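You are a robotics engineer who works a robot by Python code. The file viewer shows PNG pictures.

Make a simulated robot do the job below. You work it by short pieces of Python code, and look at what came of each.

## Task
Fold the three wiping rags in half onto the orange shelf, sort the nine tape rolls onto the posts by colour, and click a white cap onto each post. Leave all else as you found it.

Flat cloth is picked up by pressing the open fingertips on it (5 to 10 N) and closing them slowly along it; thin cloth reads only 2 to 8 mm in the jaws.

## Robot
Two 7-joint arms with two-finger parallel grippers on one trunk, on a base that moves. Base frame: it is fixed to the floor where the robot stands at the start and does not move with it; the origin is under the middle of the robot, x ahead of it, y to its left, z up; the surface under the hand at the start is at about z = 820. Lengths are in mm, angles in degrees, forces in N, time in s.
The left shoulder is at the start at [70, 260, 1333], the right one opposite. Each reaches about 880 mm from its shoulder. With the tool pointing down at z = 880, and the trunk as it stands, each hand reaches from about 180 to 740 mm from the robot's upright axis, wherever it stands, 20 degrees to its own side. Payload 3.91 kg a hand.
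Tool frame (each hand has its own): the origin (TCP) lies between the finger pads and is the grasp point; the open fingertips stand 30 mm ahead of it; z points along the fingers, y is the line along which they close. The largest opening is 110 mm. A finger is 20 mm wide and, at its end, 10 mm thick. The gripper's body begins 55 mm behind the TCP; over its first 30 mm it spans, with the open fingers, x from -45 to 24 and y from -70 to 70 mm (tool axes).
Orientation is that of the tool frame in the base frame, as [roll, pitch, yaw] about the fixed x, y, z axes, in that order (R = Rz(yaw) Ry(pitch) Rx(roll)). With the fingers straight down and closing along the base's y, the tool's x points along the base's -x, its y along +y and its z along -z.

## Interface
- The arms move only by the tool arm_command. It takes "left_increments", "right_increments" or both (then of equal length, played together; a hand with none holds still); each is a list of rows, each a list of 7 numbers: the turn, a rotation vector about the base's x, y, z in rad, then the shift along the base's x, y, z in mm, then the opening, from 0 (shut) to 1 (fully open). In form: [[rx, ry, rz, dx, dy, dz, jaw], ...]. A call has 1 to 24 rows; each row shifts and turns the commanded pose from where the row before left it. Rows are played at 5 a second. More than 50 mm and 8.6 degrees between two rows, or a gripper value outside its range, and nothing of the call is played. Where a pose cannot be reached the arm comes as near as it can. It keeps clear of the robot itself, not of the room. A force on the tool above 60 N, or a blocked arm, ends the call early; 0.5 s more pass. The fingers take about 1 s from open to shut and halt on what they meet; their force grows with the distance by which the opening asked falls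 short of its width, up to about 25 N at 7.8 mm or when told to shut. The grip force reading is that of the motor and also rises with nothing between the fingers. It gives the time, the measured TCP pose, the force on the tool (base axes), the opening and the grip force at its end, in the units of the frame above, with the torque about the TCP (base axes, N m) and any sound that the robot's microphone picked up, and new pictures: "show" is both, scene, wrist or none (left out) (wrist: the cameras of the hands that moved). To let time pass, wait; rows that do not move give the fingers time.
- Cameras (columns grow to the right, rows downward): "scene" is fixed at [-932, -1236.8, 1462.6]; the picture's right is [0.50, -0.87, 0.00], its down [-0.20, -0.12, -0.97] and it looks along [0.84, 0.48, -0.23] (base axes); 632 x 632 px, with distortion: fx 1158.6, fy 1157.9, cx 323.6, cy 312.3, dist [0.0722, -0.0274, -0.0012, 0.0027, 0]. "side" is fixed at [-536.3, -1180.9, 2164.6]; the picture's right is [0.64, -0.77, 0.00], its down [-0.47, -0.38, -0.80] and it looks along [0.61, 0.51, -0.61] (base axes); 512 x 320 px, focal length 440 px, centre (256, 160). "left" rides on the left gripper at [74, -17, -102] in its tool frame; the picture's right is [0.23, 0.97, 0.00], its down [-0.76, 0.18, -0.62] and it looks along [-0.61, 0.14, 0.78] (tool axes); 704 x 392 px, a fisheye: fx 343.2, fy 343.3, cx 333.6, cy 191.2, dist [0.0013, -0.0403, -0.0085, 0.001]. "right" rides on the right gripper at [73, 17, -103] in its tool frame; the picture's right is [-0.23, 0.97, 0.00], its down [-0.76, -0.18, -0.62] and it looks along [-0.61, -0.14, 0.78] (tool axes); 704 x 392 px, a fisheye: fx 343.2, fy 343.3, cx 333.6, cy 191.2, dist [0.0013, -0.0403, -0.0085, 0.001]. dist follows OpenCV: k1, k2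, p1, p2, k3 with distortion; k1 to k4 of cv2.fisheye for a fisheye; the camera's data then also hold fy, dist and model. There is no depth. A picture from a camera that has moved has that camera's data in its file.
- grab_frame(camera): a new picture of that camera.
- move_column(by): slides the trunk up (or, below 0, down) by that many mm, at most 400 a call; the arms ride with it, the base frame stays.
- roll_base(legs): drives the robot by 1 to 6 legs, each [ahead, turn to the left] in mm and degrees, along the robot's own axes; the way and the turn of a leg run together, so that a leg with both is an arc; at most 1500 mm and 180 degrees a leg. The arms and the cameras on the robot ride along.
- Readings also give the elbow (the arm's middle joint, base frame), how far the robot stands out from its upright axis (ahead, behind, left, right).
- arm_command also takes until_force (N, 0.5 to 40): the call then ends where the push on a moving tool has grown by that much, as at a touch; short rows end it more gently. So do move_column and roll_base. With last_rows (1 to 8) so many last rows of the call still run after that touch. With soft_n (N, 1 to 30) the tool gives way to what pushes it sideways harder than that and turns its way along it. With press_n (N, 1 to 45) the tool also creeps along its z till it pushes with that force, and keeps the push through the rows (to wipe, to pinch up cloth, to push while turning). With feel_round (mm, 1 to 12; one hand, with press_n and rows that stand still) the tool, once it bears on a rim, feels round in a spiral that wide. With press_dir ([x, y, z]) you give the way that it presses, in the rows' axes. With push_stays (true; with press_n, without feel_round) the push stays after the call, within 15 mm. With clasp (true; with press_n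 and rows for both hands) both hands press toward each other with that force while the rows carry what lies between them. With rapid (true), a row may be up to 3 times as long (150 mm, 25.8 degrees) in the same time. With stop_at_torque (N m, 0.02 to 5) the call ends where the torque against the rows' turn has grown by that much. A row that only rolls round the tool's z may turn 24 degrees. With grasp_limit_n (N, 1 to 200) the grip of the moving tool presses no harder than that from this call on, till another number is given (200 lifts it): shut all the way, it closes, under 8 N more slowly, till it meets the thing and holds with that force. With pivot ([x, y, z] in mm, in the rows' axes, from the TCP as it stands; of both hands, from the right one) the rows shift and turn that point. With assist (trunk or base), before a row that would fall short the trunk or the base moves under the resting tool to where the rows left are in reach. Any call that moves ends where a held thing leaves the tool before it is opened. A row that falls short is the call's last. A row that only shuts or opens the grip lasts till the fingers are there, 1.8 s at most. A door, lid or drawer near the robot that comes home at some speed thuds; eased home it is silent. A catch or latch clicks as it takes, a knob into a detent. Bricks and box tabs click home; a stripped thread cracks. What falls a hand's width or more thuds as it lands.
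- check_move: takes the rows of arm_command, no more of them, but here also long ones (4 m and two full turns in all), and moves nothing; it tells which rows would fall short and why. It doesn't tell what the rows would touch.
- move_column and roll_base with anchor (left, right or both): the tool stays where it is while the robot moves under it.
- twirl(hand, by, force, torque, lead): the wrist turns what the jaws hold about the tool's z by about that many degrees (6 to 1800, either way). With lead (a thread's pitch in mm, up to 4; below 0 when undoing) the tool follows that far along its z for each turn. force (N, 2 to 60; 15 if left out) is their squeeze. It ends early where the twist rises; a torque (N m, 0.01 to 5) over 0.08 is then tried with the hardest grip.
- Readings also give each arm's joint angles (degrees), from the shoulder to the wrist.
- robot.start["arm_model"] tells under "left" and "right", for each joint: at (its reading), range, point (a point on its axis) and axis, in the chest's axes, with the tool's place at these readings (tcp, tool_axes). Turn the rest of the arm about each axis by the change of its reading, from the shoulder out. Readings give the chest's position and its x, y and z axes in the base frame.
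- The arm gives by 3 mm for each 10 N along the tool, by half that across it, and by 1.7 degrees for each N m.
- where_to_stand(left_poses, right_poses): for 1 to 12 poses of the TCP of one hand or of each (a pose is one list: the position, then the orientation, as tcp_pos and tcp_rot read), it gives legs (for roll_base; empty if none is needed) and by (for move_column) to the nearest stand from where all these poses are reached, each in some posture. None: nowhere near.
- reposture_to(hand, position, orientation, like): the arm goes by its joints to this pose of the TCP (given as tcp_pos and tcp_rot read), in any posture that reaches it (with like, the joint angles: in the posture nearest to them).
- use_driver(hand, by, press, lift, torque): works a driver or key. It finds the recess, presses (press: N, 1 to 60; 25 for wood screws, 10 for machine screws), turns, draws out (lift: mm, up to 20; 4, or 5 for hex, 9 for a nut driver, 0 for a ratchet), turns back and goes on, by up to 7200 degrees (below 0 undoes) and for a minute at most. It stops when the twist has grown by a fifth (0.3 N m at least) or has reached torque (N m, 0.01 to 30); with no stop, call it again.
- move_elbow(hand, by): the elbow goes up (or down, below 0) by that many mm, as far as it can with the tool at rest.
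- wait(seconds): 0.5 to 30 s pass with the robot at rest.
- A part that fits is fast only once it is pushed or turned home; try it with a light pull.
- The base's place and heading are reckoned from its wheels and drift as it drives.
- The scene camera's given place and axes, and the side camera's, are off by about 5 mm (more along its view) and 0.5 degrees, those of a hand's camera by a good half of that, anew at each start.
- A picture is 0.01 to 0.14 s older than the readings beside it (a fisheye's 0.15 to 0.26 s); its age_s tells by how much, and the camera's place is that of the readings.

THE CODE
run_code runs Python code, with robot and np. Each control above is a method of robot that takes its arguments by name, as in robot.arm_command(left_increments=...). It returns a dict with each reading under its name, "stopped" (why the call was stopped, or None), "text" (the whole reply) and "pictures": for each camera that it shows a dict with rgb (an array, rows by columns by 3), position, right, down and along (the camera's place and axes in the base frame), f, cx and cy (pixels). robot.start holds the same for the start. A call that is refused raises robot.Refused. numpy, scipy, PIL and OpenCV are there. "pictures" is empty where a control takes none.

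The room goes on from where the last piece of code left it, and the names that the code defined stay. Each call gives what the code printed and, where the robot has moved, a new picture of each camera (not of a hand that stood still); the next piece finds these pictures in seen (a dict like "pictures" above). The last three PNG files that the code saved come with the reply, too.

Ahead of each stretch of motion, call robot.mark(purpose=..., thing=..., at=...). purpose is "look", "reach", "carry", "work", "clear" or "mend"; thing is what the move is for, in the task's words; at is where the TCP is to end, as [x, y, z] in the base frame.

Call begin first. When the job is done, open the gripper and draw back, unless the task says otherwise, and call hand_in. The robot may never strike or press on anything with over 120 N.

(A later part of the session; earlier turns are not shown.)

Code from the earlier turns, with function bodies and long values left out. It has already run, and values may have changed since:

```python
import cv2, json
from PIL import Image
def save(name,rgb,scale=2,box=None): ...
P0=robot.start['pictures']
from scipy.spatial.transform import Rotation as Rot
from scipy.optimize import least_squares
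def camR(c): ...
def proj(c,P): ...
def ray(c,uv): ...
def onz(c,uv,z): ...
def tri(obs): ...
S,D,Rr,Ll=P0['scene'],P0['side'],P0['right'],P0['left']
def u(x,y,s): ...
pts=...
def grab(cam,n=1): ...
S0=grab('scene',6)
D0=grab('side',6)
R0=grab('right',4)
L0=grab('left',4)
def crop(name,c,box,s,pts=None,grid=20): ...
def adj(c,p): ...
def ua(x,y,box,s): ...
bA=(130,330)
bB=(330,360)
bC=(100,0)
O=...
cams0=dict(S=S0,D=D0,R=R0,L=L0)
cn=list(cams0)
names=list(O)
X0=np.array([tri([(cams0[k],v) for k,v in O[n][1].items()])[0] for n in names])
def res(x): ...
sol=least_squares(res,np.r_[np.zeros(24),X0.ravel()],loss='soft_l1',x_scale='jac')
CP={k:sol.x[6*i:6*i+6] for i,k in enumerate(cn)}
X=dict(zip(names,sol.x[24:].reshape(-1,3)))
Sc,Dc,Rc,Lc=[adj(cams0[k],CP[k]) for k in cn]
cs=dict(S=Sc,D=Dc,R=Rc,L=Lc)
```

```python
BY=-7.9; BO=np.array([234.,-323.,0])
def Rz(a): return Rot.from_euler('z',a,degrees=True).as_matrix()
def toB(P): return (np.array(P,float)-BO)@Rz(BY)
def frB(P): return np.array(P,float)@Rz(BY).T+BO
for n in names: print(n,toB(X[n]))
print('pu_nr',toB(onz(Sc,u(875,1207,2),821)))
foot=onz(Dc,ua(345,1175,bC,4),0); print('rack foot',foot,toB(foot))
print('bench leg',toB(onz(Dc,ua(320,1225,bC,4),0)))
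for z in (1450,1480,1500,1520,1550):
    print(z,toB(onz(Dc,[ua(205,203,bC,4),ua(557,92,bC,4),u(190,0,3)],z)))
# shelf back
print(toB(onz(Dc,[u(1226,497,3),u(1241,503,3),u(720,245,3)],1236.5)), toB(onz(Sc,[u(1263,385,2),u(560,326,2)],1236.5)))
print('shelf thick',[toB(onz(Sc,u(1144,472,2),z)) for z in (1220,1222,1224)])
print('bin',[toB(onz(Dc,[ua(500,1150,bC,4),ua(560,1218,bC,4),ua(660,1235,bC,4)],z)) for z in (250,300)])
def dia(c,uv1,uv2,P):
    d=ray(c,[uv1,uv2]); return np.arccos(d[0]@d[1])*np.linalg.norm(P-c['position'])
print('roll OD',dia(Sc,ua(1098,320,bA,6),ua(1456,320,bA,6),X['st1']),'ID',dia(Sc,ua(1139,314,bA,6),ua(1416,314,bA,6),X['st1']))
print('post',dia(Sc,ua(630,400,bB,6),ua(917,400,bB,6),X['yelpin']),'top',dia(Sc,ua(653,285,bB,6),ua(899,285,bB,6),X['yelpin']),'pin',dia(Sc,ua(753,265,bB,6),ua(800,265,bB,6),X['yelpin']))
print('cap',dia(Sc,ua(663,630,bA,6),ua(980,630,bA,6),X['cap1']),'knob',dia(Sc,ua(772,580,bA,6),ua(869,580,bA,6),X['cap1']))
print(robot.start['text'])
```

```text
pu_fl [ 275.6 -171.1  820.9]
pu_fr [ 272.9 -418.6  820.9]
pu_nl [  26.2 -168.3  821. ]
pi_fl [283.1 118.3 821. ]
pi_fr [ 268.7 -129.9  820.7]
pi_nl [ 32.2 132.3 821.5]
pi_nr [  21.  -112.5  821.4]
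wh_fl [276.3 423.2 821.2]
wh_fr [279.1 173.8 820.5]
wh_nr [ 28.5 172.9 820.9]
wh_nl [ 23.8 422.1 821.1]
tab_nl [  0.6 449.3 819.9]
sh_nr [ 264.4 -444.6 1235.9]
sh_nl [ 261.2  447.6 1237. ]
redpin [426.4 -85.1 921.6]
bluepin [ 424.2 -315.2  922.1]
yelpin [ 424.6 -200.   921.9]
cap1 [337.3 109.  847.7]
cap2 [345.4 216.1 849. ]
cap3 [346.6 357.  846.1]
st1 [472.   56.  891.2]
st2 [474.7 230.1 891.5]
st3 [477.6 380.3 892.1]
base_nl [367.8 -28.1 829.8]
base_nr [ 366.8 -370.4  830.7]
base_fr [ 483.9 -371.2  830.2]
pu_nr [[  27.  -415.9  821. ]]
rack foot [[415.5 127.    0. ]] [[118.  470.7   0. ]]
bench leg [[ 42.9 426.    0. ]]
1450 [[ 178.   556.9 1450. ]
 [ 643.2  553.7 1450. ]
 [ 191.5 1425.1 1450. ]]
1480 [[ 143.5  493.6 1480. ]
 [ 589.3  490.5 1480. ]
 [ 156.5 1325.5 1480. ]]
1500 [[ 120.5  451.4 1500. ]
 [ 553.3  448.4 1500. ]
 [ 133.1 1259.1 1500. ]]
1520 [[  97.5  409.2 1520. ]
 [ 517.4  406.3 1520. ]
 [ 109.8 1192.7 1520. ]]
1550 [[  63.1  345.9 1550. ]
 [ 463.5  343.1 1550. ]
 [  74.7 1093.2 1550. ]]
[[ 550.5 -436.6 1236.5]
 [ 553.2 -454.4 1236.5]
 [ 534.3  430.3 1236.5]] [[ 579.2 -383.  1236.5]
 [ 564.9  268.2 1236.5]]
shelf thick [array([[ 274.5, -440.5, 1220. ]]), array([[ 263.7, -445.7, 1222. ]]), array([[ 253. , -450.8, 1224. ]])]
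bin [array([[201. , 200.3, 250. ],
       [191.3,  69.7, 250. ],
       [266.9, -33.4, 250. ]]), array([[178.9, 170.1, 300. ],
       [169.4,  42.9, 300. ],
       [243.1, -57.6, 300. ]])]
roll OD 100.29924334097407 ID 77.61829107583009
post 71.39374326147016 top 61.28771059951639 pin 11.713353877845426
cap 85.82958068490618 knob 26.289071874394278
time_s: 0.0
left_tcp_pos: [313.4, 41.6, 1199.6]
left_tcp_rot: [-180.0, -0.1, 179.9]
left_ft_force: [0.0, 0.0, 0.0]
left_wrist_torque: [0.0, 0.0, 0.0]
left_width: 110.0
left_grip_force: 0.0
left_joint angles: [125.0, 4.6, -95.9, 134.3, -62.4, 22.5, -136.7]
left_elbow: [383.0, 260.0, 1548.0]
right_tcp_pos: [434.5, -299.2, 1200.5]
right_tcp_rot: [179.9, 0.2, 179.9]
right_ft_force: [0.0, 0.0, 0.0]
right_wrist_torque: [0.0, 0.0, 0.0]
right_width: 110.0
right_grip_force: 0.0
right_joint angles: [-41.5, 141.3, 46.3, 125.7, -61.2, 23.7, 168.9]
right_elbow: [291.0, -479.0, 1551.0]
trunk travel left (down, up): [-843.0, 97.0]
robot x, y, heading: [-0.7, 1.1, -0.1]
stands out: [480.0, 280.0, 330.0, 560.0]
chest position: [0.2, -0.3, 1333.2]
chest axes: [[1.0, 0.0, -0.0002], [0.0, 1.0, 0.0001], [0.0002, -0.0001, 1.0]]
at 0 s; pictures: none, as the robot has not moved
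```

```python
for z in (1400,1420,1440,1460):
    print(z,onz(Dc,[u(104,343,3),u(291,462,3),u(437,385,3)],z).tolist())
print([onz(Dc,u(337,652,3),z).round().tolist() for z in (1060,1090,1120,1150)])
print('col',[onz(Dc,[u(57,462,3),u(150,530,3),u(230,483,3)],z).round().tolist() for z in (1400,1430)])
AM=robot.start['arm_model']
def rodr(a,t):
    K=np.array([[0,-a[2],a[1]],[a[2],0,-a[0]],[-a[1],a[0],0]]); return np.eye(3)+np.sin(t)*K+(1-np.cos(t))*K@K
class Arm:
    def __init__(s,h):
        m=AM[h]; s.at=np.array(m['at']); s.rng=np.array(m['range']); s.pt=np.array(m['point']); s.ax=np.array(m['axis']); s.ax/=np.linalg.norm(s.ax,axis=1)[:,None]
        s.tcp=np.array(m['tcp']); T=np.array(m['tool_axes']).T; uu,_,vt=np.linalg.svd(T); s.T=uu@vt
    def fk(s,q):
        R=np.eye(3); t=np.zeros(3); P=[];A=[]
        for i in range(7):
            p=R@s.pt[i]+t; a=R@s.ax[i]; P.append(p);A.append(a)
            Q=rodr(a,np.radians(q[i]-s.at[i])); R=Q@R; t=Q@(t-p)+p
        return R@s.tcp+t,R@s.T,np.array(P),np.array(A)
    def jac(s,q):
        p,R,P,A=s.fk(q); J=np.vstack([np.cross(A,p-P).T,A.T*200]); return p,R,P,J
    def ik(s,p,R,q0,it=60,mg=2):
        q=np.array(q0,float)
        for k in range(it):
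            pp,RR,P,J=s.jac(q); e=np.r_[p-pp,Rot.from_matrix(R@RR.T).as_rotvec()*200]
            if np.linalg.norm(e)<0.2: return q,True
            dq=J.T@np.linalg.solve(J@J.T+100*np.eye(6),e); n=np.abs(dq).max()
            if n>0.3: dq*=0.3/n
            q=np.clip(q+np.degrees(dq),s.rng[:,0]+mg,s.rng[:,1]-mg)
        return q,False
AR={h:Arm(h) for h in('left','right')}
for h in AR:
    p,R,P,A=AR[h].fk(np.zeros(7)); print(h,p,R.round(2).tolist()); print(P); print(A.round(2).tolist())
r=robot.check_move(right_increments=[[0,0,0,-100,0,-200,1]]); print(r)
```

```text
1400 [[-31.281926724461982, 192.61620224848207, 1400.0], [-30.850787002120455, -160.4387478909564, 1400.0], [149.2323379533109, -162.12904645829076, 1400.0]]
1420 [[-44.492321698958904, 156.78880933271034, 1420.0], [-44.07240791787433, -187.0733572951632, 1420.0], [131.32174388720887, -188.71964416178832, 1420.0]]
1440 [[-57.70271667345594, 120.96141641693839, 1440.0], [-57.294028833628204, -213.70796669937, 1440.0], [113.41114982110662, -215.310241865286, 1440.0]]
1460 [[-70.91311164795286, 85.13402350116667, 1460.0], [-70.51564974938208, -240.34257610357668, 1460.0], [95.50055575500437, -241.90083956878368, 1460.0]]
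[[[5.0, -75.0, 1060.0]], [[-10.0, -105.0, 1090.0]], [[-25.0, -135.0, 1120.0]], [[-40.0, -165.0, 1150.0]]]
col [[[-177.0, 17.0, 1400.0], [-175.0, -151.0, 1400.0], [-88.0, -144.0, 1400.0]], [[-191.0, -30.0, 1430.0], [-189.0, -191.0, 1430.0], [-106.0, -185.0, 1430.0]]]
left [  69.8  260.3 -877.8] [[-1.0, -0.0, 0.0], [-0.0, 1.0, -0.0], [-0.0, -0.0, -1.0]]
[[  69.8  188.     0.1]
 [  69.7  260.3    0.1]
 [  69.8  260.3 -113.4]
 [ 100.8  260.3 -378.2]
 [  69.8  260.3 -610.3]
 [  69.8  260.3 -687.8]
 [  69.8  260.2 -742.8]]
[[0.0, -1.0, 0.0], [1.0, 0.0, 0.0], [-0.0, 0.0, 1.0], [0.0, -1.0, 0.0], [1.0, 0.0, 0.0], [0.0, -1.0, 0.0], [-0.0, 0.0, 1.0]]
right [  69.9 -260.1 -877.8] [[-1.0, 0.0, 0.0], [0.0, 1.0, -0.0], [-0.0, -0.0, -1.0]]
[[  69.8 -187.6    0.1]
 [  69.8 -260.     0.1]
 [  69.8 -260.  -113.4]
 [ 100.9 -260.2 -378.3]
 [  69.9 -260.1 -610.4]
 [  69.9 -260.1 -687.8]
 [  69.9 -260.1 -742.8]]
[[0.0, -1.0, 0.0], [-1.0, 0.0, -0.0], [0.0, -0.0, -1.0], [-0.0, -1.0, 0.0], [-1.0, 0.0, -0.0], [0.0, -1.0, 0.0], [0.0, -0.0, -1.0]]
{'stopped': None, 'text': 'right hand would fall short: row 1 (row 1: joint 7 at its end (1 is at the shoulder); short by 176.0 mm and 0.0 degrees; another posture of the arm reaches the last pose; with assist the robot looks for a place from which the rows are in reach)', 'right hand would fall short': 'row 1 (row 1: joint 7 at its end (1 is at the shoulder); short by 176.0 mm and 0.0 degrees; another posture of the arm reaches the last pose; with assist the robot looks for a place from which the rows are in reach)', 'pictures': {}}
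at 0 s; pictures: scene, side
```

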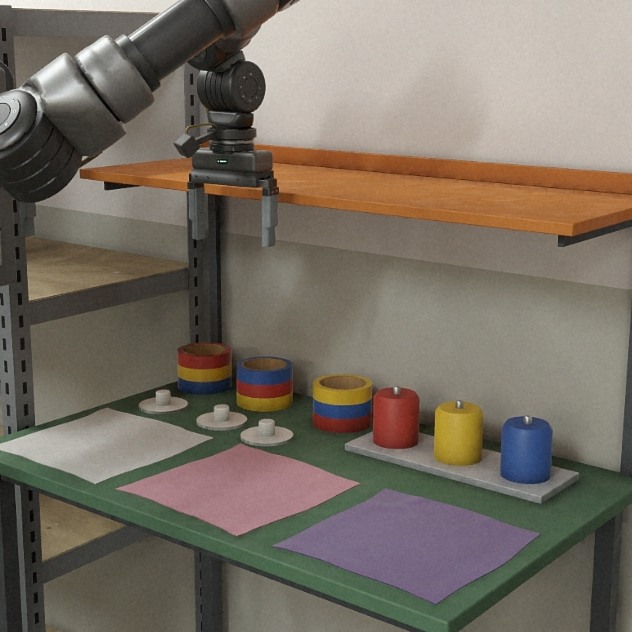

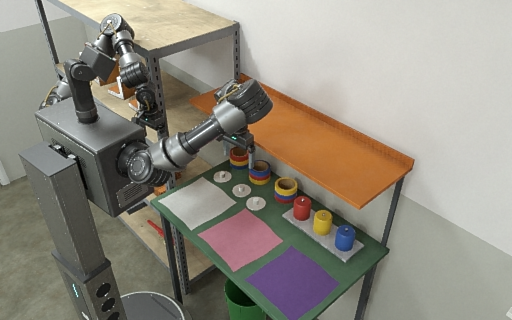

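```python
def toolR(yaw,tilt=0,az=0):
    # yaw: direction (deg) of tool x when pointing down; tilt: lean of the fingers toward azimuth az
    R0=np.array([[1,0,0],[0,-1,0],[0,0,-1.]]); R=Rz(yaw)@R0
    ax=np.array([np.sin(np.radians(az)),-np.cos(np.radians(az)),0])
    return Rot.from_rotvec(ax*np.radians(tilt)).as_matrix()@R
BOX={'table':([0,-450,780],[550,450,820]),'shelf':([260,-450,1220],[550,450,1238]),'wall':([553,-2000,0],[600,2000,2500]),
'rackpost':([112,455,0],[160,505,1500]),'racktop':([112,455,1440],[550,1500,1500]),'rackmid':([112,455,950],[550,1500,1030]),
'posts':([375,-365,820],[475,-35,922]),'stacks':([422,5,820],[528,430,893]),'caps':([294,65,820],[390,400,850]),
'brL':([300,420,1195],[550,445,1222]),'brR':([300,-445,1195],[550,-420,1222])}
def dbox(P,b):
    lo,hi=np.array(b[0]),np.array(b[1]); d=np.maximum(lo-P,P-hi); return np.linalg.norm(np.maximum(d,0),axis=-1)+np.minimum(d.max(-1),0)
def spheres(h,q):
    p,R,P,A=AR[h].fk(q); S=[]
    for t in np.linspace(0.3,1,5): S.append((*(P[1]+(P[3]-P[1])*t),52))
    S.append((*P[3],68))
    for t in np.linspace(0.25,1,4): S.append((*(P[3]+(P[4]-P[3])*t),45))
    S.append((*P[4],58)); S.append((*P[5],52)); S.append((*P[6],42))
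    S.append((*(p+R@[74,17 if h=='right' else -17,-105]),26))
    for y in(-48,0,48): S.append((*(p+R@[-10,y,-85]),32))
    return np.array(S)
def chest2B(P,st): return P@Rz(st[2]).T+np.array([st[0],st[1],st[3]])
def B2chest(p,R,st): return Rz(st[2]).T@(np.array(p,float)-np.array([st[0],st[1],st[3]])),Rz(st[2]).T@R
def clear(h,q,st,skip=()):
    S=spheres(h,q); PB=chest2B(S[:,:3],st); best=(1e9,None)
    for n,b in BOX.items():
        if n in skip: continue
        d=dbox(PB,b)-S[:,3]; i=d.argmin()
        if d[i]<best[0]: best=(round(d[i]),n,int(i))
    d=(dbox(S[2:,:3],([-40,-175,-180],[140,175,75]))-S[2:,3]).min()
    if d<best[0]: best=(round(d),'chest')
    return best
def margin(h,q): a=AR[h]; return np.minimum(q-a.rng[:,0],a.rng[:,1]-q)
def manifold(h,p,R,n=40,seed=0):
    rs=np.random.RandomState(seed); a=AR[h]; out=[]
    for i in range(n):
        q0=np.array([rs.uniform(-30,130),rs.uniform(-10,90),rs.uniform(-120,60),rs.uniform(30,130),rs.uniform(-60,60),rs.uniform(-90,90),rs.uniform(-150,150)])
        q,ok=a.ik(p,R,q0,40)
        if ok: out.append(q)
    return out
def follow(h,q,poses,st,gain=1.0,skip=()):
    a=AR[h]; log=[]; mid=a.rng.mean(1); hw=(a.rng[:,1]-a.rng[:,0])/2
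    for p,R in poses:
        pc,Rc_=B2chest(p,R,st)
        for k in range(2):
            _,_,_,J=a.jac(q); N=np.eye(7)-np.linalg.pinv(J)@J; x=(q-mid)/hw
            g=-x**5*12*gain; q,ok=a.ik(pc,Rc_,q+np.clip(N@g,-4,4),30)
        log.append((q.copy(),ok,clear(h,q,st,skip)))
    return log
from scipy.spatial.transform import Slerp
def interp(keys,step=40):
    out=[keys[0]]
    for (p0,R0),(p1,R1) in zip(keys[:-1],keys[1:]):
        p0=np.array(p0,float);p1=np.array(p1,float); rv=Rot.from_matrix(R1@R0.T).as_rotvec()
        n=max(1,int(np.ceil(max(np.linalg.norm(p1-p0)/step,np.degrees(np.linalg.norm(rv))/7))))
        for i in range(1,n+1): out.append((p0+(p1-p0)*i/n,Rot.from_rotvec(rv*i/n).as_matrix()@R0))
    return out
def ragkeys(v,vs,yaw):
    return [([150,v,850],toolR(yaw)),([150,v,1000],toolR(yaw)),([180,(v+vs)/2,1200],toolR(yaw,20)),([215,vs,1395],toolR(yaw,40)),([410,vs,1375],toolR(yaw,45)),([310,vs,1262],toolR(yaw,45))]
import time; t0=time.time()
for name,vc,vs,hd in (('purple',-293,-285,-22),('pink',0,-5,0),('white',298,270,22)):
  st=(-230,0,hd,1333)
  for h,sg in(('left',1),('right',-1)):
    for yaw in (90,-90):
        keys=ragkeys(vc+sg*85,vs+sg*85,yaw); ps=interp(keys)
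        sols=manifold(h,*B2chest(*keys[0],st),n=14)
        res_=[]
        for q in sols[:5]:
            lg=follow(h,q,ps,st); res_.append((all(l[1] for l in lg),round(min(margin(h,l[0]).min() for l in lg)),min(l[2] for l in lg),lg[0][0].round(),lg[-1][0].round()))
        res_.sort(key=lambda r:(-r[0],-r[1]))
        print(name,h,yaw,res_[0] if res_ else None)
print(time.time()-t0)
```

```text
purple left 90 (True, 7, (-25, 'shelf', 5), array([  79.,  -14., -125.,   77.,  -56.,   -3.,  115.]), array([ 131.,  -13., -119.,   95.,  -77.,    0.,  124.]))
purple left -90 (True, 6, (-42, 'shelf', 5), array([  66.,   -9., -101.,   71.,  -75.,  -19.,  -78.]), array([ 131.,  -13., -119.,   95.,  -76.,    1.,  -56.]))
purple right 90 (True, 11, (31, 'shelf', 16), array([  73.,   26., -107.,   88.,  -64.,  -14., -141.]), array([ 117.,   31., -106.,  106.,  -55.,  -15., -126.]))
purple right -90 (True, 5, (31, 'shelf', 14), array([ 63.,  27., -88.,  85., -77., -23.,  33.]), array([ 114.,   31., -101.,  106.,  -59.,  -16.,   52.]))
pink left 90 (True, 6, (-14, 'shelf', 5), array([  65.,   12., -102.,  102.,  -77.,  -28.,   89.]), array([ 131.,    7., -114.,  122.,  -71.,  -16.,  113.]))
pink left -90 (True, 9, (-14, 'shelf', 5), array([  69.,   11., -108.,  102.,  -72.,  -25.,  -89.]), array([ 131.,    7., -114.,  122.,  -71.,  -16.,  -67.]))
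pink right 90 (True, 9, (-14, 'shelf', 5), array([  69.,   11., -108.,  103.,  -72.,  -25.,  -89.]), array([ 131.,    8., -114.,  123.,  -71.,  -16.,  -68.]))
pink right -90 (True, 6, (-14, 'shelf', 5), array([  65.,   12., -102.,  102.,  -77.,  -28.,   89.]), array([ 131.,    9., -114.,  123.,  -71.,  -16.,  112.]))
white left 90 (True, 4, (-28, 'rackmid', 13), array([ 61.,  28., -84.,  84., -79., -25.,  31.]), array([ 114.,   29., -101.,  107.,  -59.,  -17.,   55.]))
white left -90 (True, 11, (-19, 'rackpost', 8), array([  73.,   26., -107.,   87.,  -64.,  -14., -142.]), array([ 117.,   29., -106.,  107.,  -56.,  -16., -124.]))
white right 90 (True, 5, (-39, 'shelf', 5), array([  66.,   -9., -101.,   70.,  -75.,  -19.,  -79.]), array([ 132.,  -11., -119.,   99.,  -76.,    0.,  -54.]))
white right -90 (True, 6, (-14, 'shelf', 5), array([  82.,  -17., -130.,   76.,  -51.,    1.,  118.]), array([ 132.,  -11., -119.,   99.,  -76.,   -0.,  126.]))
10.122597217559814
at 0 s; pictures: none, as the robot has not moved
```

```python
def boxpts(lo,hi,n=40):
    out=[]
    for ax in range(3):
        o=[a for a in range(3) if a!=ax]
        for a in (lo,hi):
            for b in (lo,hi):
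                P=np.zeros((n,3)); P[:,ax]=np.linspace(lo[ax],hi[ax],n); P[:,o[0]]=a[o[0]]; P[:,o[1]]=b[o[1]]; out.append(P)
    return np.vstack(out)
# vertical edges of the rack's front post
for nm,c,uv in (('L right-face far edge',Lc,[u(720,200,2),u(768,520,2)]),('L corner',Lc,[u(740,160,2),u(826,530,2)]),('L front-face left edge',Lc,[u(762,125,2),u(903,540,2)]),('S',Sc,[u(60,700,2),u(20,700,2)])):
    d=ray(c,uv)@Rz(BY); print(nm,toB(c['position']),np.degrees(np.arctan2(d[:,1],d[:,0])))
pts=frB(np.vstack([boxpts([118,462,0],[163,507,1495],80),boxpts([262,-450,1222],[550,450,1236],60),boxpts([0,-450,800],[550,450,820],60)]))
crop('a.png',Sc,(0,0,320,632),2.2,pts)
crop('b.png',Lc,(250,0,600,330),3.5,pts)
st0=(*toB([0,0,0])[:2],-BY,1333.2)
im=cv2.resize(Dc['rgb'][0:240,20:300],None,fx=4.5,fy=4.5,interpolation=cv2.INTER_CUBIC)
for h in AR:
    for s in spheres(h,AR[h].at):
        P=s[:3]+[0,0,1333.2]; p=proj(Dc,P)[0]; r=s[3]*440/((P-Dc['position'])@Dc['along'])
        cv2.circle(im,(int((p[0]-20+.5)*4.5),int((p[1]+.5)*4.5)),int(r*4.5),(0,255,0),1)
Image.fromarray(im).save('c.png')
```

```text
L right-face far edge [ -41.6  344.6 1300.5] [31.6 31.7]
L corner [ -41.6  344.6 1300.5] [37.8 37.6]
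L front-face left edge [ -41.6  344.6 1300.5] [45.8 45. ]
S [-1023.9 -1063.   1461.1] [52.5 53.4]
at 0 s; pictures: a.png, b.png, c.png
```

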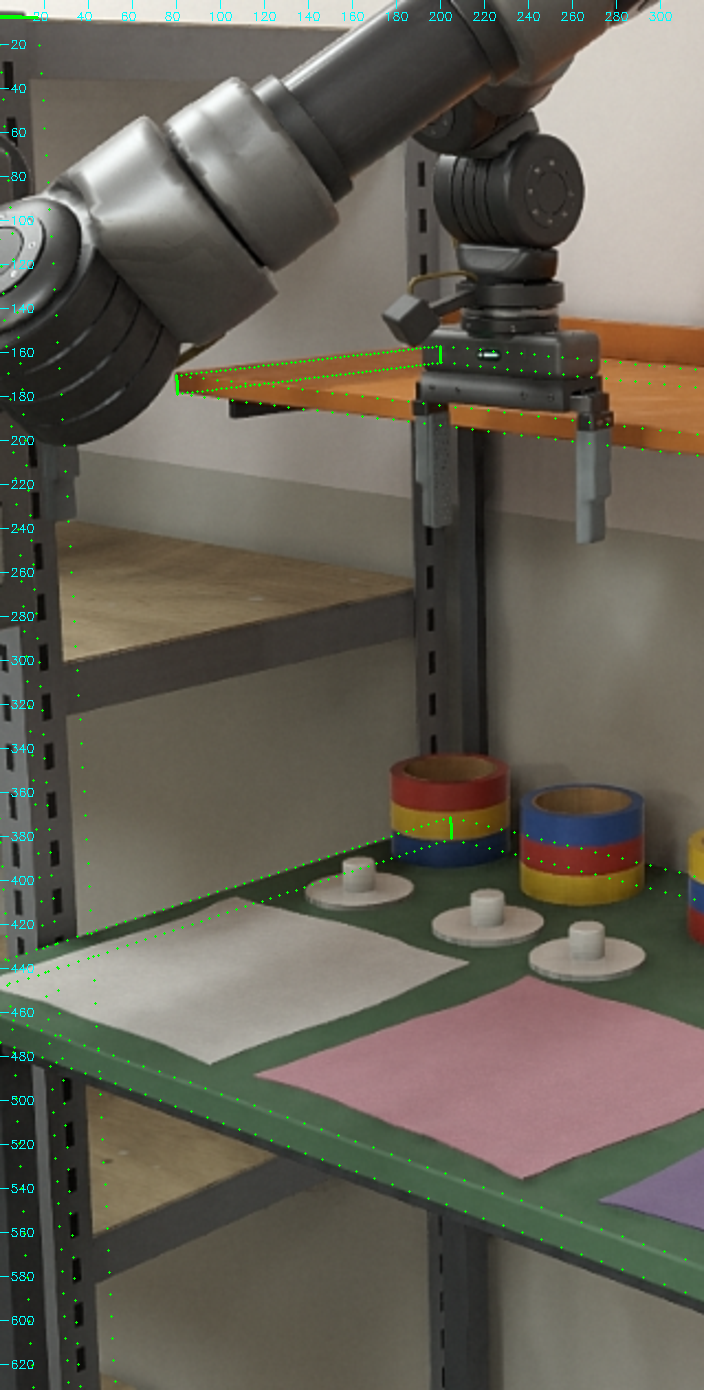

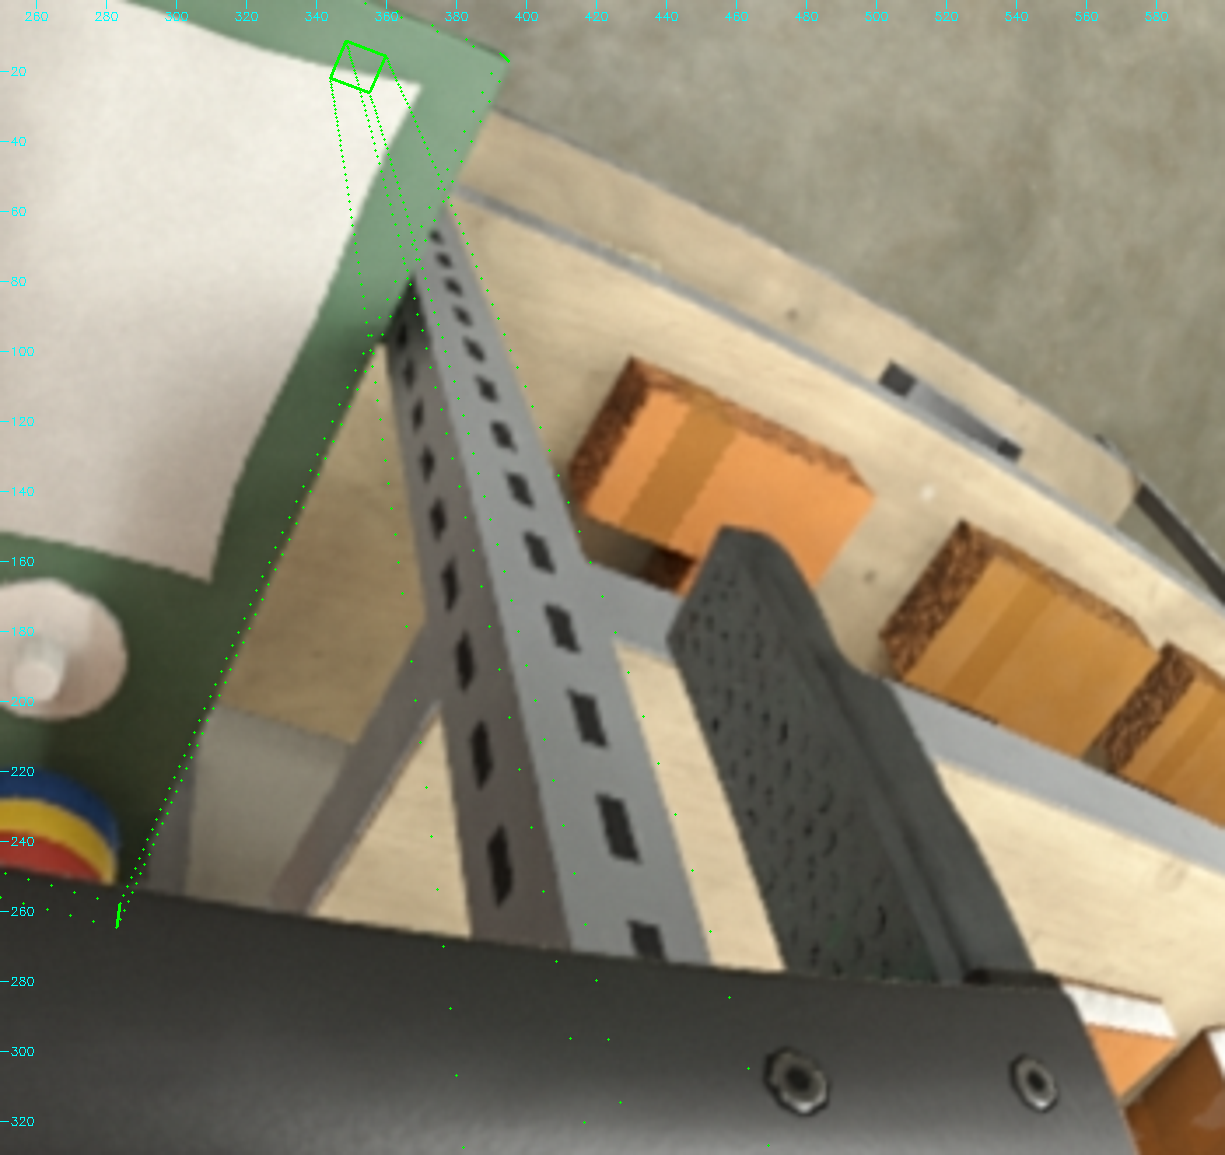

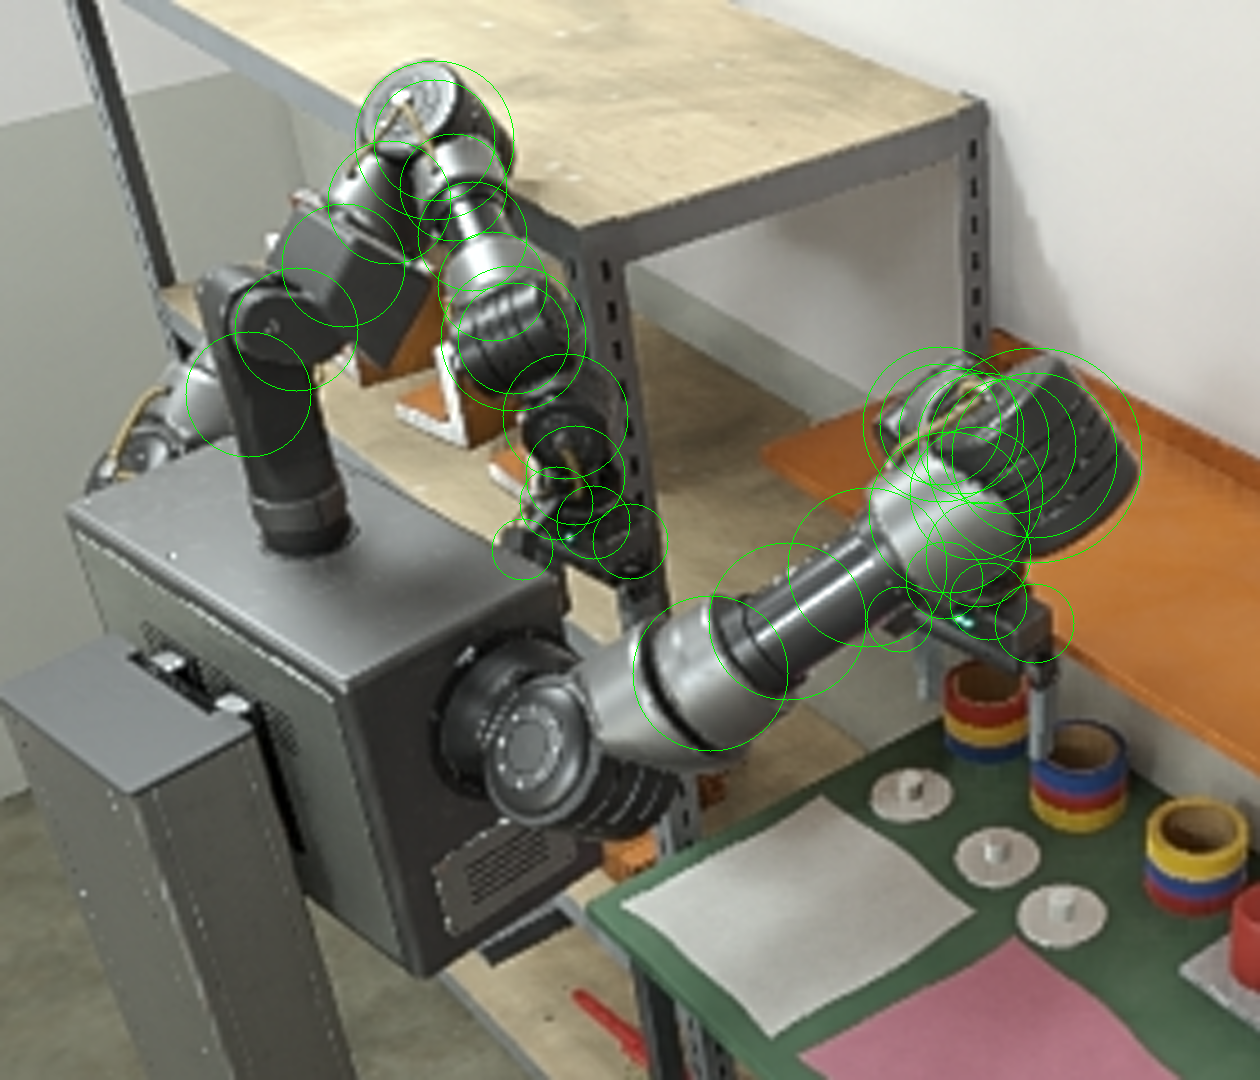

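```python
BOX.update({'rackpost':([106,458,0],[145,497,1500]),'racktop':([106,458,1440],[550,1500,1500]),'rackmid':([106,458,1000],[550,1500,1080])})
def ragkeys(v,vs,yaw,T=50):
    return [([150,v,850],toolR(yaw)),([150,v,1000],toolR(yaw)),([180,(v+vs)/2,1200],toolR(yaw,T*.5)),([215,vs,1385],toolR(yaw,T)),([400,vs,1365],toolR(yaw,T)),([305,vs,1262],toolR(yaw,T))]
def evalrag(st,vc,vs,yl,yr,T=50,half=88,verbose=False):
    out=[]
    for h,sg,yaw in(('left',1,yl),('right',-1,yr)):
        keys=ragkeys(vc+sg*half,vs+sg*half,yaw,T); ps=interp(keys,70)
        pc,Rc_=B2chest(*keys[0],st); q=None
        for j7 in (90,-90,0):
            q,ok=AR[h].ik(pc,Rc_,[70,15,-110,85,-60,-15,j7],40)
            if ok: break
        lg=follow(h,q,[ps[0]]*3+ps,st)[3:]
        out.append((all(l[1] for l in lg),round(min(margin(h,l[0]).min() for l in lg)),min(l[2] for l in lg)))
        if verbose:
            for l,p in zip(lg,ps): print(h,np.round(p[0]),l[0].round(),l[1],l[2],chest2B(AR[h].fk(l[0])[2][3],st).round())
    return out
t0=time.time()
for u0,v0 in ((-280,0),(-320,0),(-300,-50)):
    for z in (1333,1260):
        print('--',u0,v0,z)
        for hd in (-15,-25): print('purple',hd,evalrag((u0,v0,hd,z),-293,-300,90,-90))
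        print('pink',evalrag((u0,v0,0,z),0,-30,90,-90))
        for hd in (20,32): print('white',hd,evalrag((u0,v0,hd,z),298,240,-90,-90))
print(time.time()-t0)
```

```text
-- -280 0 1333
purple -15 [(False, 2, (32, 'shelf', 5)), (True, 10, (34, 'shelf', 16))]
purple -25 [(True, 5, (-12, 'shelf', 5)), (True, 10, (34, 'shelf', 16))]
pink [(True, 11, (34, 'shelf', 14)), (True, 11, (34, 'shelf', 16))]
white 20 [(True, 15, (-7, 'rackpost', 7)), (True, 5, (11, 'shelf', 5))]
white 32 [(True, 16, (11, 'rackpost', 8)), (True, 5, (-41, 'shelf', 5))]
-- -280 0 1260
purple -15 [(False, 2, (24, 'shelf', 5)), (True, 9, (34, 'shelf', 16))]
purple -25 [(True, 5, (-25, 'shelf', 5)), (True, 10, (34, 'shelf', 16))]
pink [(True, 11, (26, 'shelf', 5)), (True, 10, (26, 'shelf', 5))]
white 20 [(True, 12, (-7, 'rackpost', 7)), (True, 7, (2, 'shelf', 5))]
white 32 [(True, 9, (12, 'rackpost', 8)), (True, 4, (-52, 'shelf', 5))]
-- -320 0 1333
purple -15 [(False, 2, (34, 'shelf', 14)), (True, 10, (34, 'shelf', 16))]
purple -25 [(True, 5, (21, 'shelf', 5)), (True, 10, (34, 'shelf', 16))]
pink [(True, 10, (34, 'shelf', 14)), (True, 10, (34, 'shelf', 16))]
white 20 [(True, 16, (4, 'rackpost', 8)), (True, 4, (34, 'shelf', 16))]
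white 32 [(True, 3, (20, 'rackpost', 11)), (True, 5, (-7, 'shelf', 5))]
-- -320 0 1260
purple -15 [(False, 2, (34, 'shelf', 14)), (True, 9, (34, 'shelf', 16))]
purple -25 [(True, 4, (11, 'shelf', 5)), (True, 9, (34, 'shelf', 16))]
pink [(True, 12, (34, 'shelf', 14)), (True, 11, (34, 'shelf', 16))]
white 20 [(True, 13, (4, 'rackpost', 8)), (True, 6, (34, 'shelf', 16))]
white 32 [(False, 2, (20, 'rackpost', 11)), (True, 5, (-19, 'shelf', 5))]
-- -300 -50 1333
purple -15 [(True, 6, (26, 'shelf', 5)), (True, 10, (34, 'shelf', 16))]
purple -25 [(True, 6, (-18, 'shelf', 5)), (True, 10, (34, 'shelf', 16))]
pink [(True, 10, (34, 'shelf', 14)), (True, 10, (34, 'shelf', 16))]
white 20 [(True, 17, (8, 'rackpost', 8)), (False, 2, (34, 'shelf', 16))]
white 32 [(True, 12, (20, 'rackpost', 11)), (True, 5, (2, 'shelf', 5))]
-- -300 -50 1260
purple -15 [(True, 6, (16, 'shelf', 5)), (True, 10, (34, 'shelf', 16))]
purple -25 [(True, 6, (-29, 'shelf', 5)), (True, 10, (34, 'shelf', 16))]
pink [(True, 10, (34, 'shelf', 14)), (True, 11, (34, 'shelf', 16))]
white 20 [(True, 13, (9, 'rackpost', 8)), (True, 4, (34, 'shelf', 16))]
white 32 [(True, 4, (20, 'rackpost', 11)), (True, 5, (-10, 'shelf', 5))]
2.646338701248169
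at 0 s; pictures: none, as the robot has not moved
```

```python
print(evalrag((-325,-40,-20,1333),-293,-300,90,-90,verbose=True))
print(evalrag((-325,-40,27,1333),298,240,-90,-90,verbose=True))
```

```text
72.  -73.   -9.   94.] True (33, 'shelf', 5) [ 159.   17. 1238.]
left [ 150. -205.  950.] [  82.   -1. -103.   79.  -76.   -5.  100.] True (31, 'shelf', 5) [ 169.   20. 1276.]
left [ 150. -205. 1000.] [  89.   -0. -103.   84.  -77.    0.  104.] True (50, 'shelf', 5) [ 174.   22. 1319.]
left [ 158. -206. 1050.] [  97.   -1. -105.   90.  -77.    1.  111.] True (71, 'shelf', 16) [ 171.   18. 1371.]
left [ 165. -207. 1100.] [ 105.   -2. -107.   94.  -77.    3.  115.] True (40, 'shelf', 16) [ 158.   14. 1424.]
left [ 172. -208. 1150.] [ 114.   -4. -109.   97.  -77.    5.  119.] True (38, 'shelf', 16) [ 138.   11. 1474.]
left [ 180. -208. 1200.] [ 121.   -5. -110.   98.  -76.    7.  120.] True (62, 'shelf', 16) [ 113.   10. 1519.]
left [ 189. -209. 1246.] [ 128.   -7. -112.   98.  -76.    8.  120.] True (95, 'chest') [  85.   10. 1555.]
left [ 198. -210. 1292.] [ 135.   -8. -114.   97.  -76.    9.  120.] True (90, 'chest') [  57.   11. 1585.]
left [ 206. -211. 1339.] [ 140.   -9. -115.   96.  -76.    9.  118.] True (88, 'chest') [  30.   12. 1608.]
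left [ 215. -212. 1385.] [ 145.  -11. -117.   93.  -77.    8.  115.] True (87, 'chest') [   6.   14. 1625.]
left [ 277. -212. 1378.] [ 140.   -9. -122.   84.  -73.    6.  106.] True (89, 'chest') [  36.   14. 1605.]
left [ 338. -212. 1372.] [ 134.   -8. -125.   73.  -71.    4.   96.] True (91, 'chest') [  65.   10. 1577.]
left [ 400. -212. 1365.] [ 127.   -9. -127.   57.  -68.    4.   84.] True (94, 'chest') [  89.   -2. 1541.]
left [ 368. -212. 1331.] [ 126.   -6. -122.   68.  -72.   -4.   92.] True (79, 'shelf', 14) [  99.   10. 1538.]
left [ 337. -212. 1296.] [ 124.   -6. -119.   78.  -76.   -9.  100.] True (47, 'shelf', 14) [ 105.   11. 1531.]
left [ 305. -212. 1262.] [ 123.   -7. -119.   86.  -78.  -12.  110.] True (34, 'shelf', 14) [ 106.    3. 1523.]
right [ 150 -381  850] [  76.   13. -112.   66.  -62.   -3.   36.] True (83, 'table', 14) [ -28. -483. 1229.]
right [ 150. -381.  900.] [  80.   15. -109.   74.  -67.   -3.   39.] True (61, 'shelf', 10) [ -29. -500. 1260.]
right [ 150. -381.  950.] [  85.   17. -107.   79.  -71.   -1.   43.] True (51, 'shelf', 10) [ -30. -511. 1293.]
right [ 150. -381. 1000.] [  91.   18. -107.   84.  -74.    3.   46.] True (58, 'shelf', 10) [ -31. -517. 1330.]
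right [ 158. -382. 1050.] [  97.   21. -106.   92.  -72.    1.   51.] True (71, 'shelf', 14) [ -44. -532. 1367.]
right [ 165. -383. 1100.] [ 102.   23. -105.   97.  -71.   -0.   54.] True (40, 'shelf', 14) [ -58. -543. 1402.]
right [ 172. -384. 1150.] [ 108.   25. -104.  102.  -70.   -1.   57.] True (38, 'shelf', 14) [ -74. -551. 1434.]
right [ 180. -384. 1200.] [ 113.   27. -103.  104.  -69.   -2.   58.] True (62, 'shelf', 14) [ -91. -555. 1463.]
right [ 189. -385. 1246.] [ 117.   28. -102.  106.  -67.   -3.   59.] True (97, 'shelf', 14) [-107. -558. 1486.]
right [ 198. -386. 1292.] [ 121.   29. -101.  106.  -66.   -5.   59.] True (135, 'shelf', 15) [-122. -560. 1505.]
right [ 206. -387. 1339.] [ 124.   30. -100.  105.  -65.   -6.   58.] True (164, 'shelf', 16) [-135. -560. 1521.]
right [ 215. -388. 1385.] [127.  31. -98. 104. -64.  -8.  57.] True (177, 'chest') [-146. -559. 1534.]
right [ 277. -388. 1378.] [ 123.   25. -100.   90.  -60.   -7.   49.] True (145, 'shelf', 16) [-108. -534. 1521.]
right [ 338. -388. 1372.] [ 119.   17. -101.   73.  -56.   -4.   40.] True (121, 'shelf', 16) [ -69. -499. 1506.]
right [ 400. -388. 1365.] [ 115.    7. -103.   50.  -53.    3.   30.] True (113, 'shelf', 16) [ -28. -442. 1486.]
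right [ 368. -388. 1331.] [113.  15. -99.  66. -54.  -7.  35.] True (79, 'shelf', 16) [ -45. -489. 1472.]
right [ 337. -388. 1296.] [110.  20. -98.  79. -54. -14.  39.] True (47, 'shelf', 16) [ -59. -522. 1454.]
right [ 305. -388. 1262.] [107.  25. -97.  90. -55. -20.  43.] True (34, 'shelf', 16) [ -72. -548. 1435.]
[(True, 6, (31, 'shelf', 5)), (True, 10, (34, 'shelf', 16))]
left [150 386 850] [  79.    4. -127.   49.  -53.   14. -154.] True (20, 'rackpost', 11) [ -54.  393. 1242.]
left [150. 386. 900.] [  85.    7. -124.   58.  -57.   13. -151.] True (20, 'rackpost', 11) [ -57.  415. 1282.]
left [150. 386. 950.] [  90.   10. -122.   65.  -61.   13. -149.] True (20, 'rackpost', 11) [ -61.  428. 1319.]
left [ 150.  386. 1000.] [  96.   11. -121.   69.  -64.   15. -147.] True (20, 'rackpost', 11) [ -67.  436. 1355.]
left [ 158.  379. 1050.] [ 101.   15. -117.   78.  -63.   11. -142.] True (27, 'rackpost', 11) [ -84.  454. 1389.]
left [ 165.  372. 1100.] [ 105.   18. -114.   85.  -62.    8. -138.] True (35, 'rackpost', 11) [-102.  466. 1419.]
left [ 172.  364. 1150.] [ 110.   20. -112.   90.  -62.    6. -135.] True (38, 'shelf', 14) [-118.  473. 1446.]
left [ 180.  357. 1200.] [ 114.   22. -109.   93.  -61.    4. -133.] True (49, 'rackpost', 11) [-133.  476. 1471.]
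left [ 189.  350. 1246.] [ 117.   23. -107.   95.  -60.    2. -131.] True (57, 'rackpost', 11) [-146.  477. 1490.]
left [ 198.  342. 1292.] [ 120.   23. -105.   96.  -59.   -1. -130.] True (66, 'rackpost', 11) [-158.  476. 1508.]
left [ 206.  335. 1339.] [ 123.   24. -102.   97.  -58.   -3. -129.] True (75, 'racktop', 11) [-167.  473. 1524.]
left [ 215.  328. 1385.] [ 126.   24. -101.   96.  -57.   -5. -129.] True (83, 'rackpost', 11) [-175.  469. 1537.]
left [ 277.  328. 1378.] [ 122.   17. -102.   81.  -53.   -2. -137.] True (78, 'rackpost', 11) [-133.  438. 1524.]
left [ 338.  328. 1372.] [ 119.    7. -106.   61.  -49.    5. -144.] True (78, 'racktop', 11) [ -90.  393. 1508.]
left [ 400.  328. 1365.] [ 114.   -8. -115.   29.  -45.   21. -150.] True (78, 'racktop', 11) [ -39.  308. 1473.]
left [ 368.  328. 1331.] [ 114.    3. -109.   54.  -45.    5. -145.] True (77, 'rackpost', 8) [ -66.  376. 1480.]
left [ 337.  328. 1296.] [ 113.   10. -108.   69.  -44.   -3. -141.] True (47, 'shelf', 16) [ -85.  416. 1473.]
left [ 305.  328. 1262.] [ 112.   15. -108.   81.  -43.  -11. -138.] True (34, 'shelf', 16) [-100.  445. 1461.]
right [150 210 850] [  71.   -9. -106.   50.  -68.   -6.   87.] True (68, 'shelf', 5) [ 124.   -4. 1206.]
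right [150. 210. 900.] [  76.   -6. -102.   58.  -74.   -7.   92.] True (48, 'shelf', 5) [ 144.  -13. 1235.]
right [150. 210. 950.] [  81.   -5. -101.   65.  -77.   -4.   97.] True (40, 'shelf', 5) [ 156.  -18. 1270.]
right [ 150.  210. 1000.] [  87.   -4. -101.   70.  -79.    1.  102.] True (52, 'shelf', 5) [ 164.  -20. 1310.]
right [ 158.  203. 1050.] [  95.   -3. -103.   79.  -80.    2.  109.] True (71, 'shelf', 14) [ 166.  -24. 1360.]
right [ 165.  196. 1100.] [ 104.   -3. -106.   86.  -80.    4.  115.] True (40, 'shelf', 14) [ 159.  -27. 1414.]
right [ 172.  188. 1150.] [ 112.   -4. -109.   90.  -79.    6.  119.] True (38, 'shelf', 14) [ 144.  -31. 1465.]
right [ 180.  181. 1200.] [ 120.   -5. -112.   94.  -78.    8.  122.] True (62, 'shelf', 14) [ 121.  -37. 1513.]
right [ 189.  174. 1246.] [ 128.   -6. -114.   96.  -78.    9.  123.] True (97, 'shelf', 14) [  96.  -45. 1552.]
right [ 198.  166. 1292.] [ 134.   -6. -116.   97.  -78.   10.  122.] True (94, 'chest') [  70.  -53. 1585.]
right [ 206.  159. 1339.] [ 140.   -7. -118.   97.  -78.   10.  121.] True (93, 'chest') [  44.  -63. 1611.]
right [ 215.  152. 1385.] [ 146.   -7. -120.   97.  -78.   10.  118.] True (93, 'chest') [  20.  -72. 1631.]
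right [ 277.  152. 1378.] [ 141.   -5. -125.   89.  -75.    6.  110.] True (97, 'chest') [  51.  -74. 1613.]
right [ 338.  152. 1372.] [ 135.   -3. -128.   78.  -72.    4.  100.] True (101, 'chest') [  82.  -73. 1588.]
right [ 400.  152. 1365.] [ 129.   -3. -130.   64.  -70.    2.   89.] True (105, 'chest') [ 109.  -65. 1555.]
right [ 368.  152. 1331.] [ 128.   -1. -125.   75.  -74.   -4.   97.] True (79, 'shelf', 16) [ 118.  -72. 1550.]
right [ 337.  152. 1296.] [ 126.   -1. -123.   83.  -77.   -8.  106.] True (47, 'shelf', 16) [ 122.  -69. 1542.]
right [ 305.  152. 1262.] [ 125.   -2. -123.   91.  -79.  -10.  115.] True (34, 'shelf', 16) [ 120.  -57. 1534.]
[(True, 15, (20, 'rackpost', 11)), (True, 4, (34, 'shelf', 16))]
at 0 s; pictures: none, as the robot has not moved
```

```python
for z in (1333,1370,1400):
  for u0,v0 in ((-325,-40),(-305,-40),(-305,-20)):
    print(z,u0,v0,'purple',evalrag((u0,v0,-20,z),-293,-300,-90,-90,half=92,T=55),'white',evalrag((u0,v0,27,z),298,240,-90,-90,half=92,T=55))
for dz in (0,40,70):
    print(dz,[min((clear(h,AR[h].at,(-276,288,hd,1333+dz)) for hd in np.arange(8,-100,-4))) for h in AR])
st=(-320,-35,-20,1370)
for h,v,q0 in(('left',-201,[90,0,-105,84,-70,0,-80]),('right',-385,[91,18,-107,84,-74,3,46])):
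    q,ok=AR[h].ik(*B2chest([150,v,960],toolR(-90),st),q0); print(h,q,ok)
    for t in np.linspace(0,1,9):
        qq=AR[h].at+(q-AR[h].at)*t; p,R,P,_=AR[h].fk(qq); print(p.round(),chest2B(p,st).round(),chest2B(P[3],st).round(),clear(h,qq,st))
```

```text
1333 -325 -40 purple [(False, 2, (1, 'chest')), (True, 10, (30, 'shelf', 16))] white [(True, 18, (16, 'rackpost', 11)), (True, 4, (30, 'shelf', 16))]
1333 -305 -40 purple [(True, 6, (12, 'shelf', 5)), (True, 10, (30, 'shelf', 16))] white [(True, 19, (16, 'rackpost', 11)), (True, 4, (20, 'shelf', 5))]
1333 -305 -20 purple [(False, 2, (-2, 'chest')), (True, 10, (30, 'shelf', 16))] white [(True, 18, (13, 'rackpost', 8)), (True, 4, (10, 'shelf', 5))]
1370 -325 -40 purple [(False, 2, (2, 'chest')), (True, 11, (30, 'shelf', 16))] white [(False, 2, (-60, 'rackpost', 10)), (True, 3, (30, 'shelf', 16))]
1370 -305 -40 purple [(False, 2, (0, 'chest')), (True, 11, (30, 'shelf', 16))] white [(False, 2, (-47, 'rackpost', 10)), (True, 3, (30, 'shelf', 5))]
1370 -305 -20 purple [(False, 2, (-2, 'chest')), (True, 11, (30, 'shelf', 16))] white [(True, 19, (13, 'rackpost', 8)), (True, 4, (18, 'shelf', 5))]
1400 -325 -40 purple [(False, 2, (3, 'chest')), (True, 11, (30, 'shelf', 16))] white [(True, 8, (16, 'rackpost', 11)), (True, 3, (30, 'shelf', 16))]
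1400 -305 -40 purple [(False, 2, (1, 'chest')), (True, 11, (30, 'shelf', 16))] white [(False, 2, (-58, 'rackpost', 10)), (True, 3, (30, 'shelf', 16))]
1400 -305 -20 purple [(False, 2, (-2, 'chest')), (True, 12, (30, 'shelf', 16))] white [(False, 2, (-46, 'rackpost', 10)), (True, 3, (28, 'shelf', 5))]
0 [(-39, 'racktop', 3), (36, 'shelf', 14)]
40 [(-9, 'rackpost', 2), (68, 'shelf', 14)]
70 [(7, 'rackpost', 2), (95, 'shelf', 14)]
left [  82.8   -2.4 -110.4   77.9  -68.9   -2.9  -78.9] True
[ 313.   42. -133.] [ -12. -103. 1237.] [ 128.   78. 1585.] (73, 'chest')
[ 340.   15. -152.] [   4. -137. 1218.] [ 144.   67. 1555.] (108, 'chest')
[ 368.   -6. -175.] [  24. -167. 1195.] [ 157.   56. 1523.] (124, 'chest')
[ 397.  -21. -204.] [  46. -190. 1166.] [ 167.   46. 1489.] (128, 'chest')
[ 425.  -28. -238.] [  70. -207. 1132.] [ 174.   38. 1454.] (115, 'shelf', 14)
[ 451.  -30. -276.] [  93. -217. 1094.] [ 178.   31. 1419.] (93, 'shelf', 14)
[ 472.  -24. -318.] [ 115. -219. 1052.] [ 178.   24. 1383.] (83, 'shelf', 11)
[ 488.  -13. -364.] [ 135. -214. 1006.] [ 175.   20. 1348.] (66, 'shelf', 10)
[ 498.    5. -410.] [ 150. -201.  960.] [ 169.   16. 1312.] (48, 'shelf', 10)
right [  83.6   17.2 -110.2   78.1  -67.2   -1.5   41.7] True
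[ 434. -299. -132.] [ -14. -464. 1238.] [-210. -584. 1588.] (196, 'chest')
[ 441. -434. -120.] [ -54. -593. 1250.] [-327. -627. 1568.] (232, 'chest')
[ 414. -524. -164.] [-110. -669. 1206.] [-413. -654. 1497.] (263, 'chest')
[ 395. -541. -253.] [-134. -679. 1117.] [-446. -668. 1398.] (278, 'chest')
[ 405. -482. -349.] [-104. -627. 1021.] [-417. -669. 1299.] (273, 'chest')
[ 435. -376. -415.] [ -40. -537.  955.] [-335. -656. 1230.] (219, 'table', 15)
[ 466. -266. -443.] [  27. -444.  927.] [-224. -626. 1211.] (146, 'table', 14)
[ 501. -192. -443.] [  85. -387.  927.] [-112. -577. 1244.] (120, 'shelf', 10)
[ 561. -168. -410.] [ 150. -385.  960.] [ -27. -507. 1318.] (51, 'shelf', 10)
at 0 s; pictures: none, as the robot has not moved
```

```python
def simlegs(st,legs):
    x,y,h,z=st; out=[]
    for d,a in legs:
        n=max(4,int(abs(a)/4),int(abs(d)/20))
        for i in range(n):
            hm=np.radians(h+a/n/2); x+=d/n*np.cos(hm); y+=d/n*np.sin(hm); h+=a/n; out.append((x,y,h,z))
    return out
legs=[[-140,0],[0,-81],[323,0],[0,53]]
path=simlegs(st0,legs); print(path[-1],[min(clear(h,AR[h].at,s) for s in path) for h in AR])
LAST={}
def upd(r):
    for k,v in r.items():
        if k not in('pictures','text'): LAST[k]=v
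    return r
upd(robot.start)
robot.mark(purpose='reach',thing='purple rag',at=frB([150,-385,960]).tolist())
r=upd(robot.roll_base(legs=legs)); print(r['text'])
```

```text
(np.float64(-320.94831908889), np.float64(-40.52049124252636), -20.099999999999948, 1333.2) [(8, 'racktop', 5), (52, 'shelf', 14)]
time_s: 9.1
left_tcp_pos: [201.3, -435.1, 1199.5]
left_tcp_rot: [-180.0, -0.1, 152.3]
left_ft_force: [0.1, 0.0, 0.0]
left_wrist_torque: [0.0, 0.01, 0.0]
left_width: 110.0
left_grip_force: 0.0
left_joint angles: [124.9, 4.5, -95.8, 134.3, -62.5, 22.5, -136.6]
left_elbow: [364.0, -274.0, 1548.0]
right_tcp_pos: [151.4, -792.9, 1200.5]
right_tcp_rot: [179.8, 0.2, 152.3]
right_ft_force: [-0.2, -0.1, 0.3]
right_wrist_torque: [0.02, -0.03, 0.01]
right_width: 110.0
right_grip_force: 0.1
right_joint angles: [-41.5, 141.4, 46.2, 125.7, -61.1, 23.8, 169.0]
right_elbow: [-58.0, -885.0, 1551.0]
trunk travel left (down, up): [-843.0, 97.0]
robot x, y, heading: [-93.5, -326.8, -27.6]
stands out: [480.0, 280.0, 330.0, 560.0]
chest position: [-95.4, -327.2, 1333.2]
chest axes: [[0.8866, -0.4626, 0.0], [0.4626, 0.8866, 0.0007], [-0.0004, -0.0006, 1.0]]
at 9 s; pictures: scene, right, left, side
```

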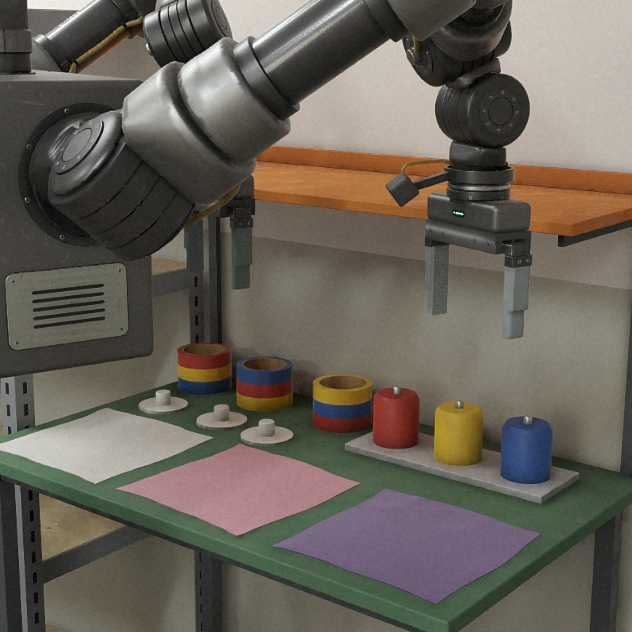

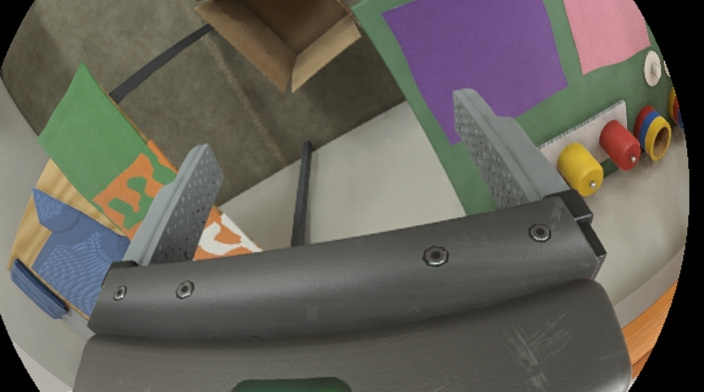

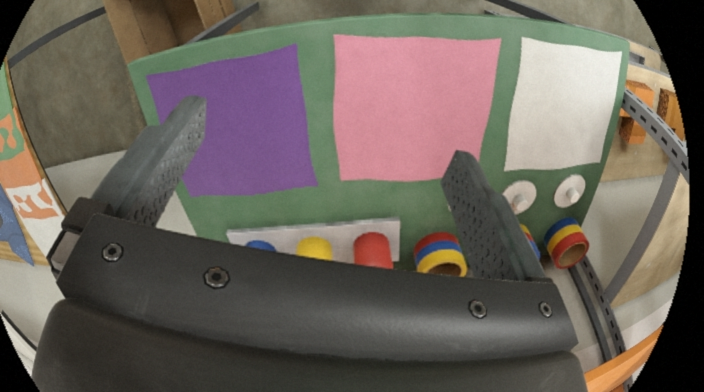

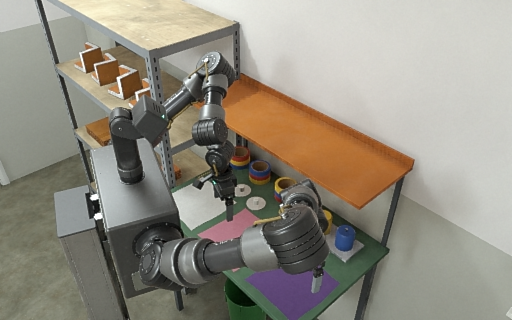

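```python
L1=grab('left',3); R1=grab('right',3)
crop('a.png',adj(L1,CP['L']),(120,0,420,280),4.5,np.array(list(X.values())))
crop('b.png',adj(L1,CP['L']),(400,0,700,280),4.5,np.array(list(X.values())))
crop('c.png',adj(R1,CP['R']),(350,0,700,230),4.5,np.array(list(X.values())))
```

```text
at 9 s; pictures: a.png, b.png, c.png
```

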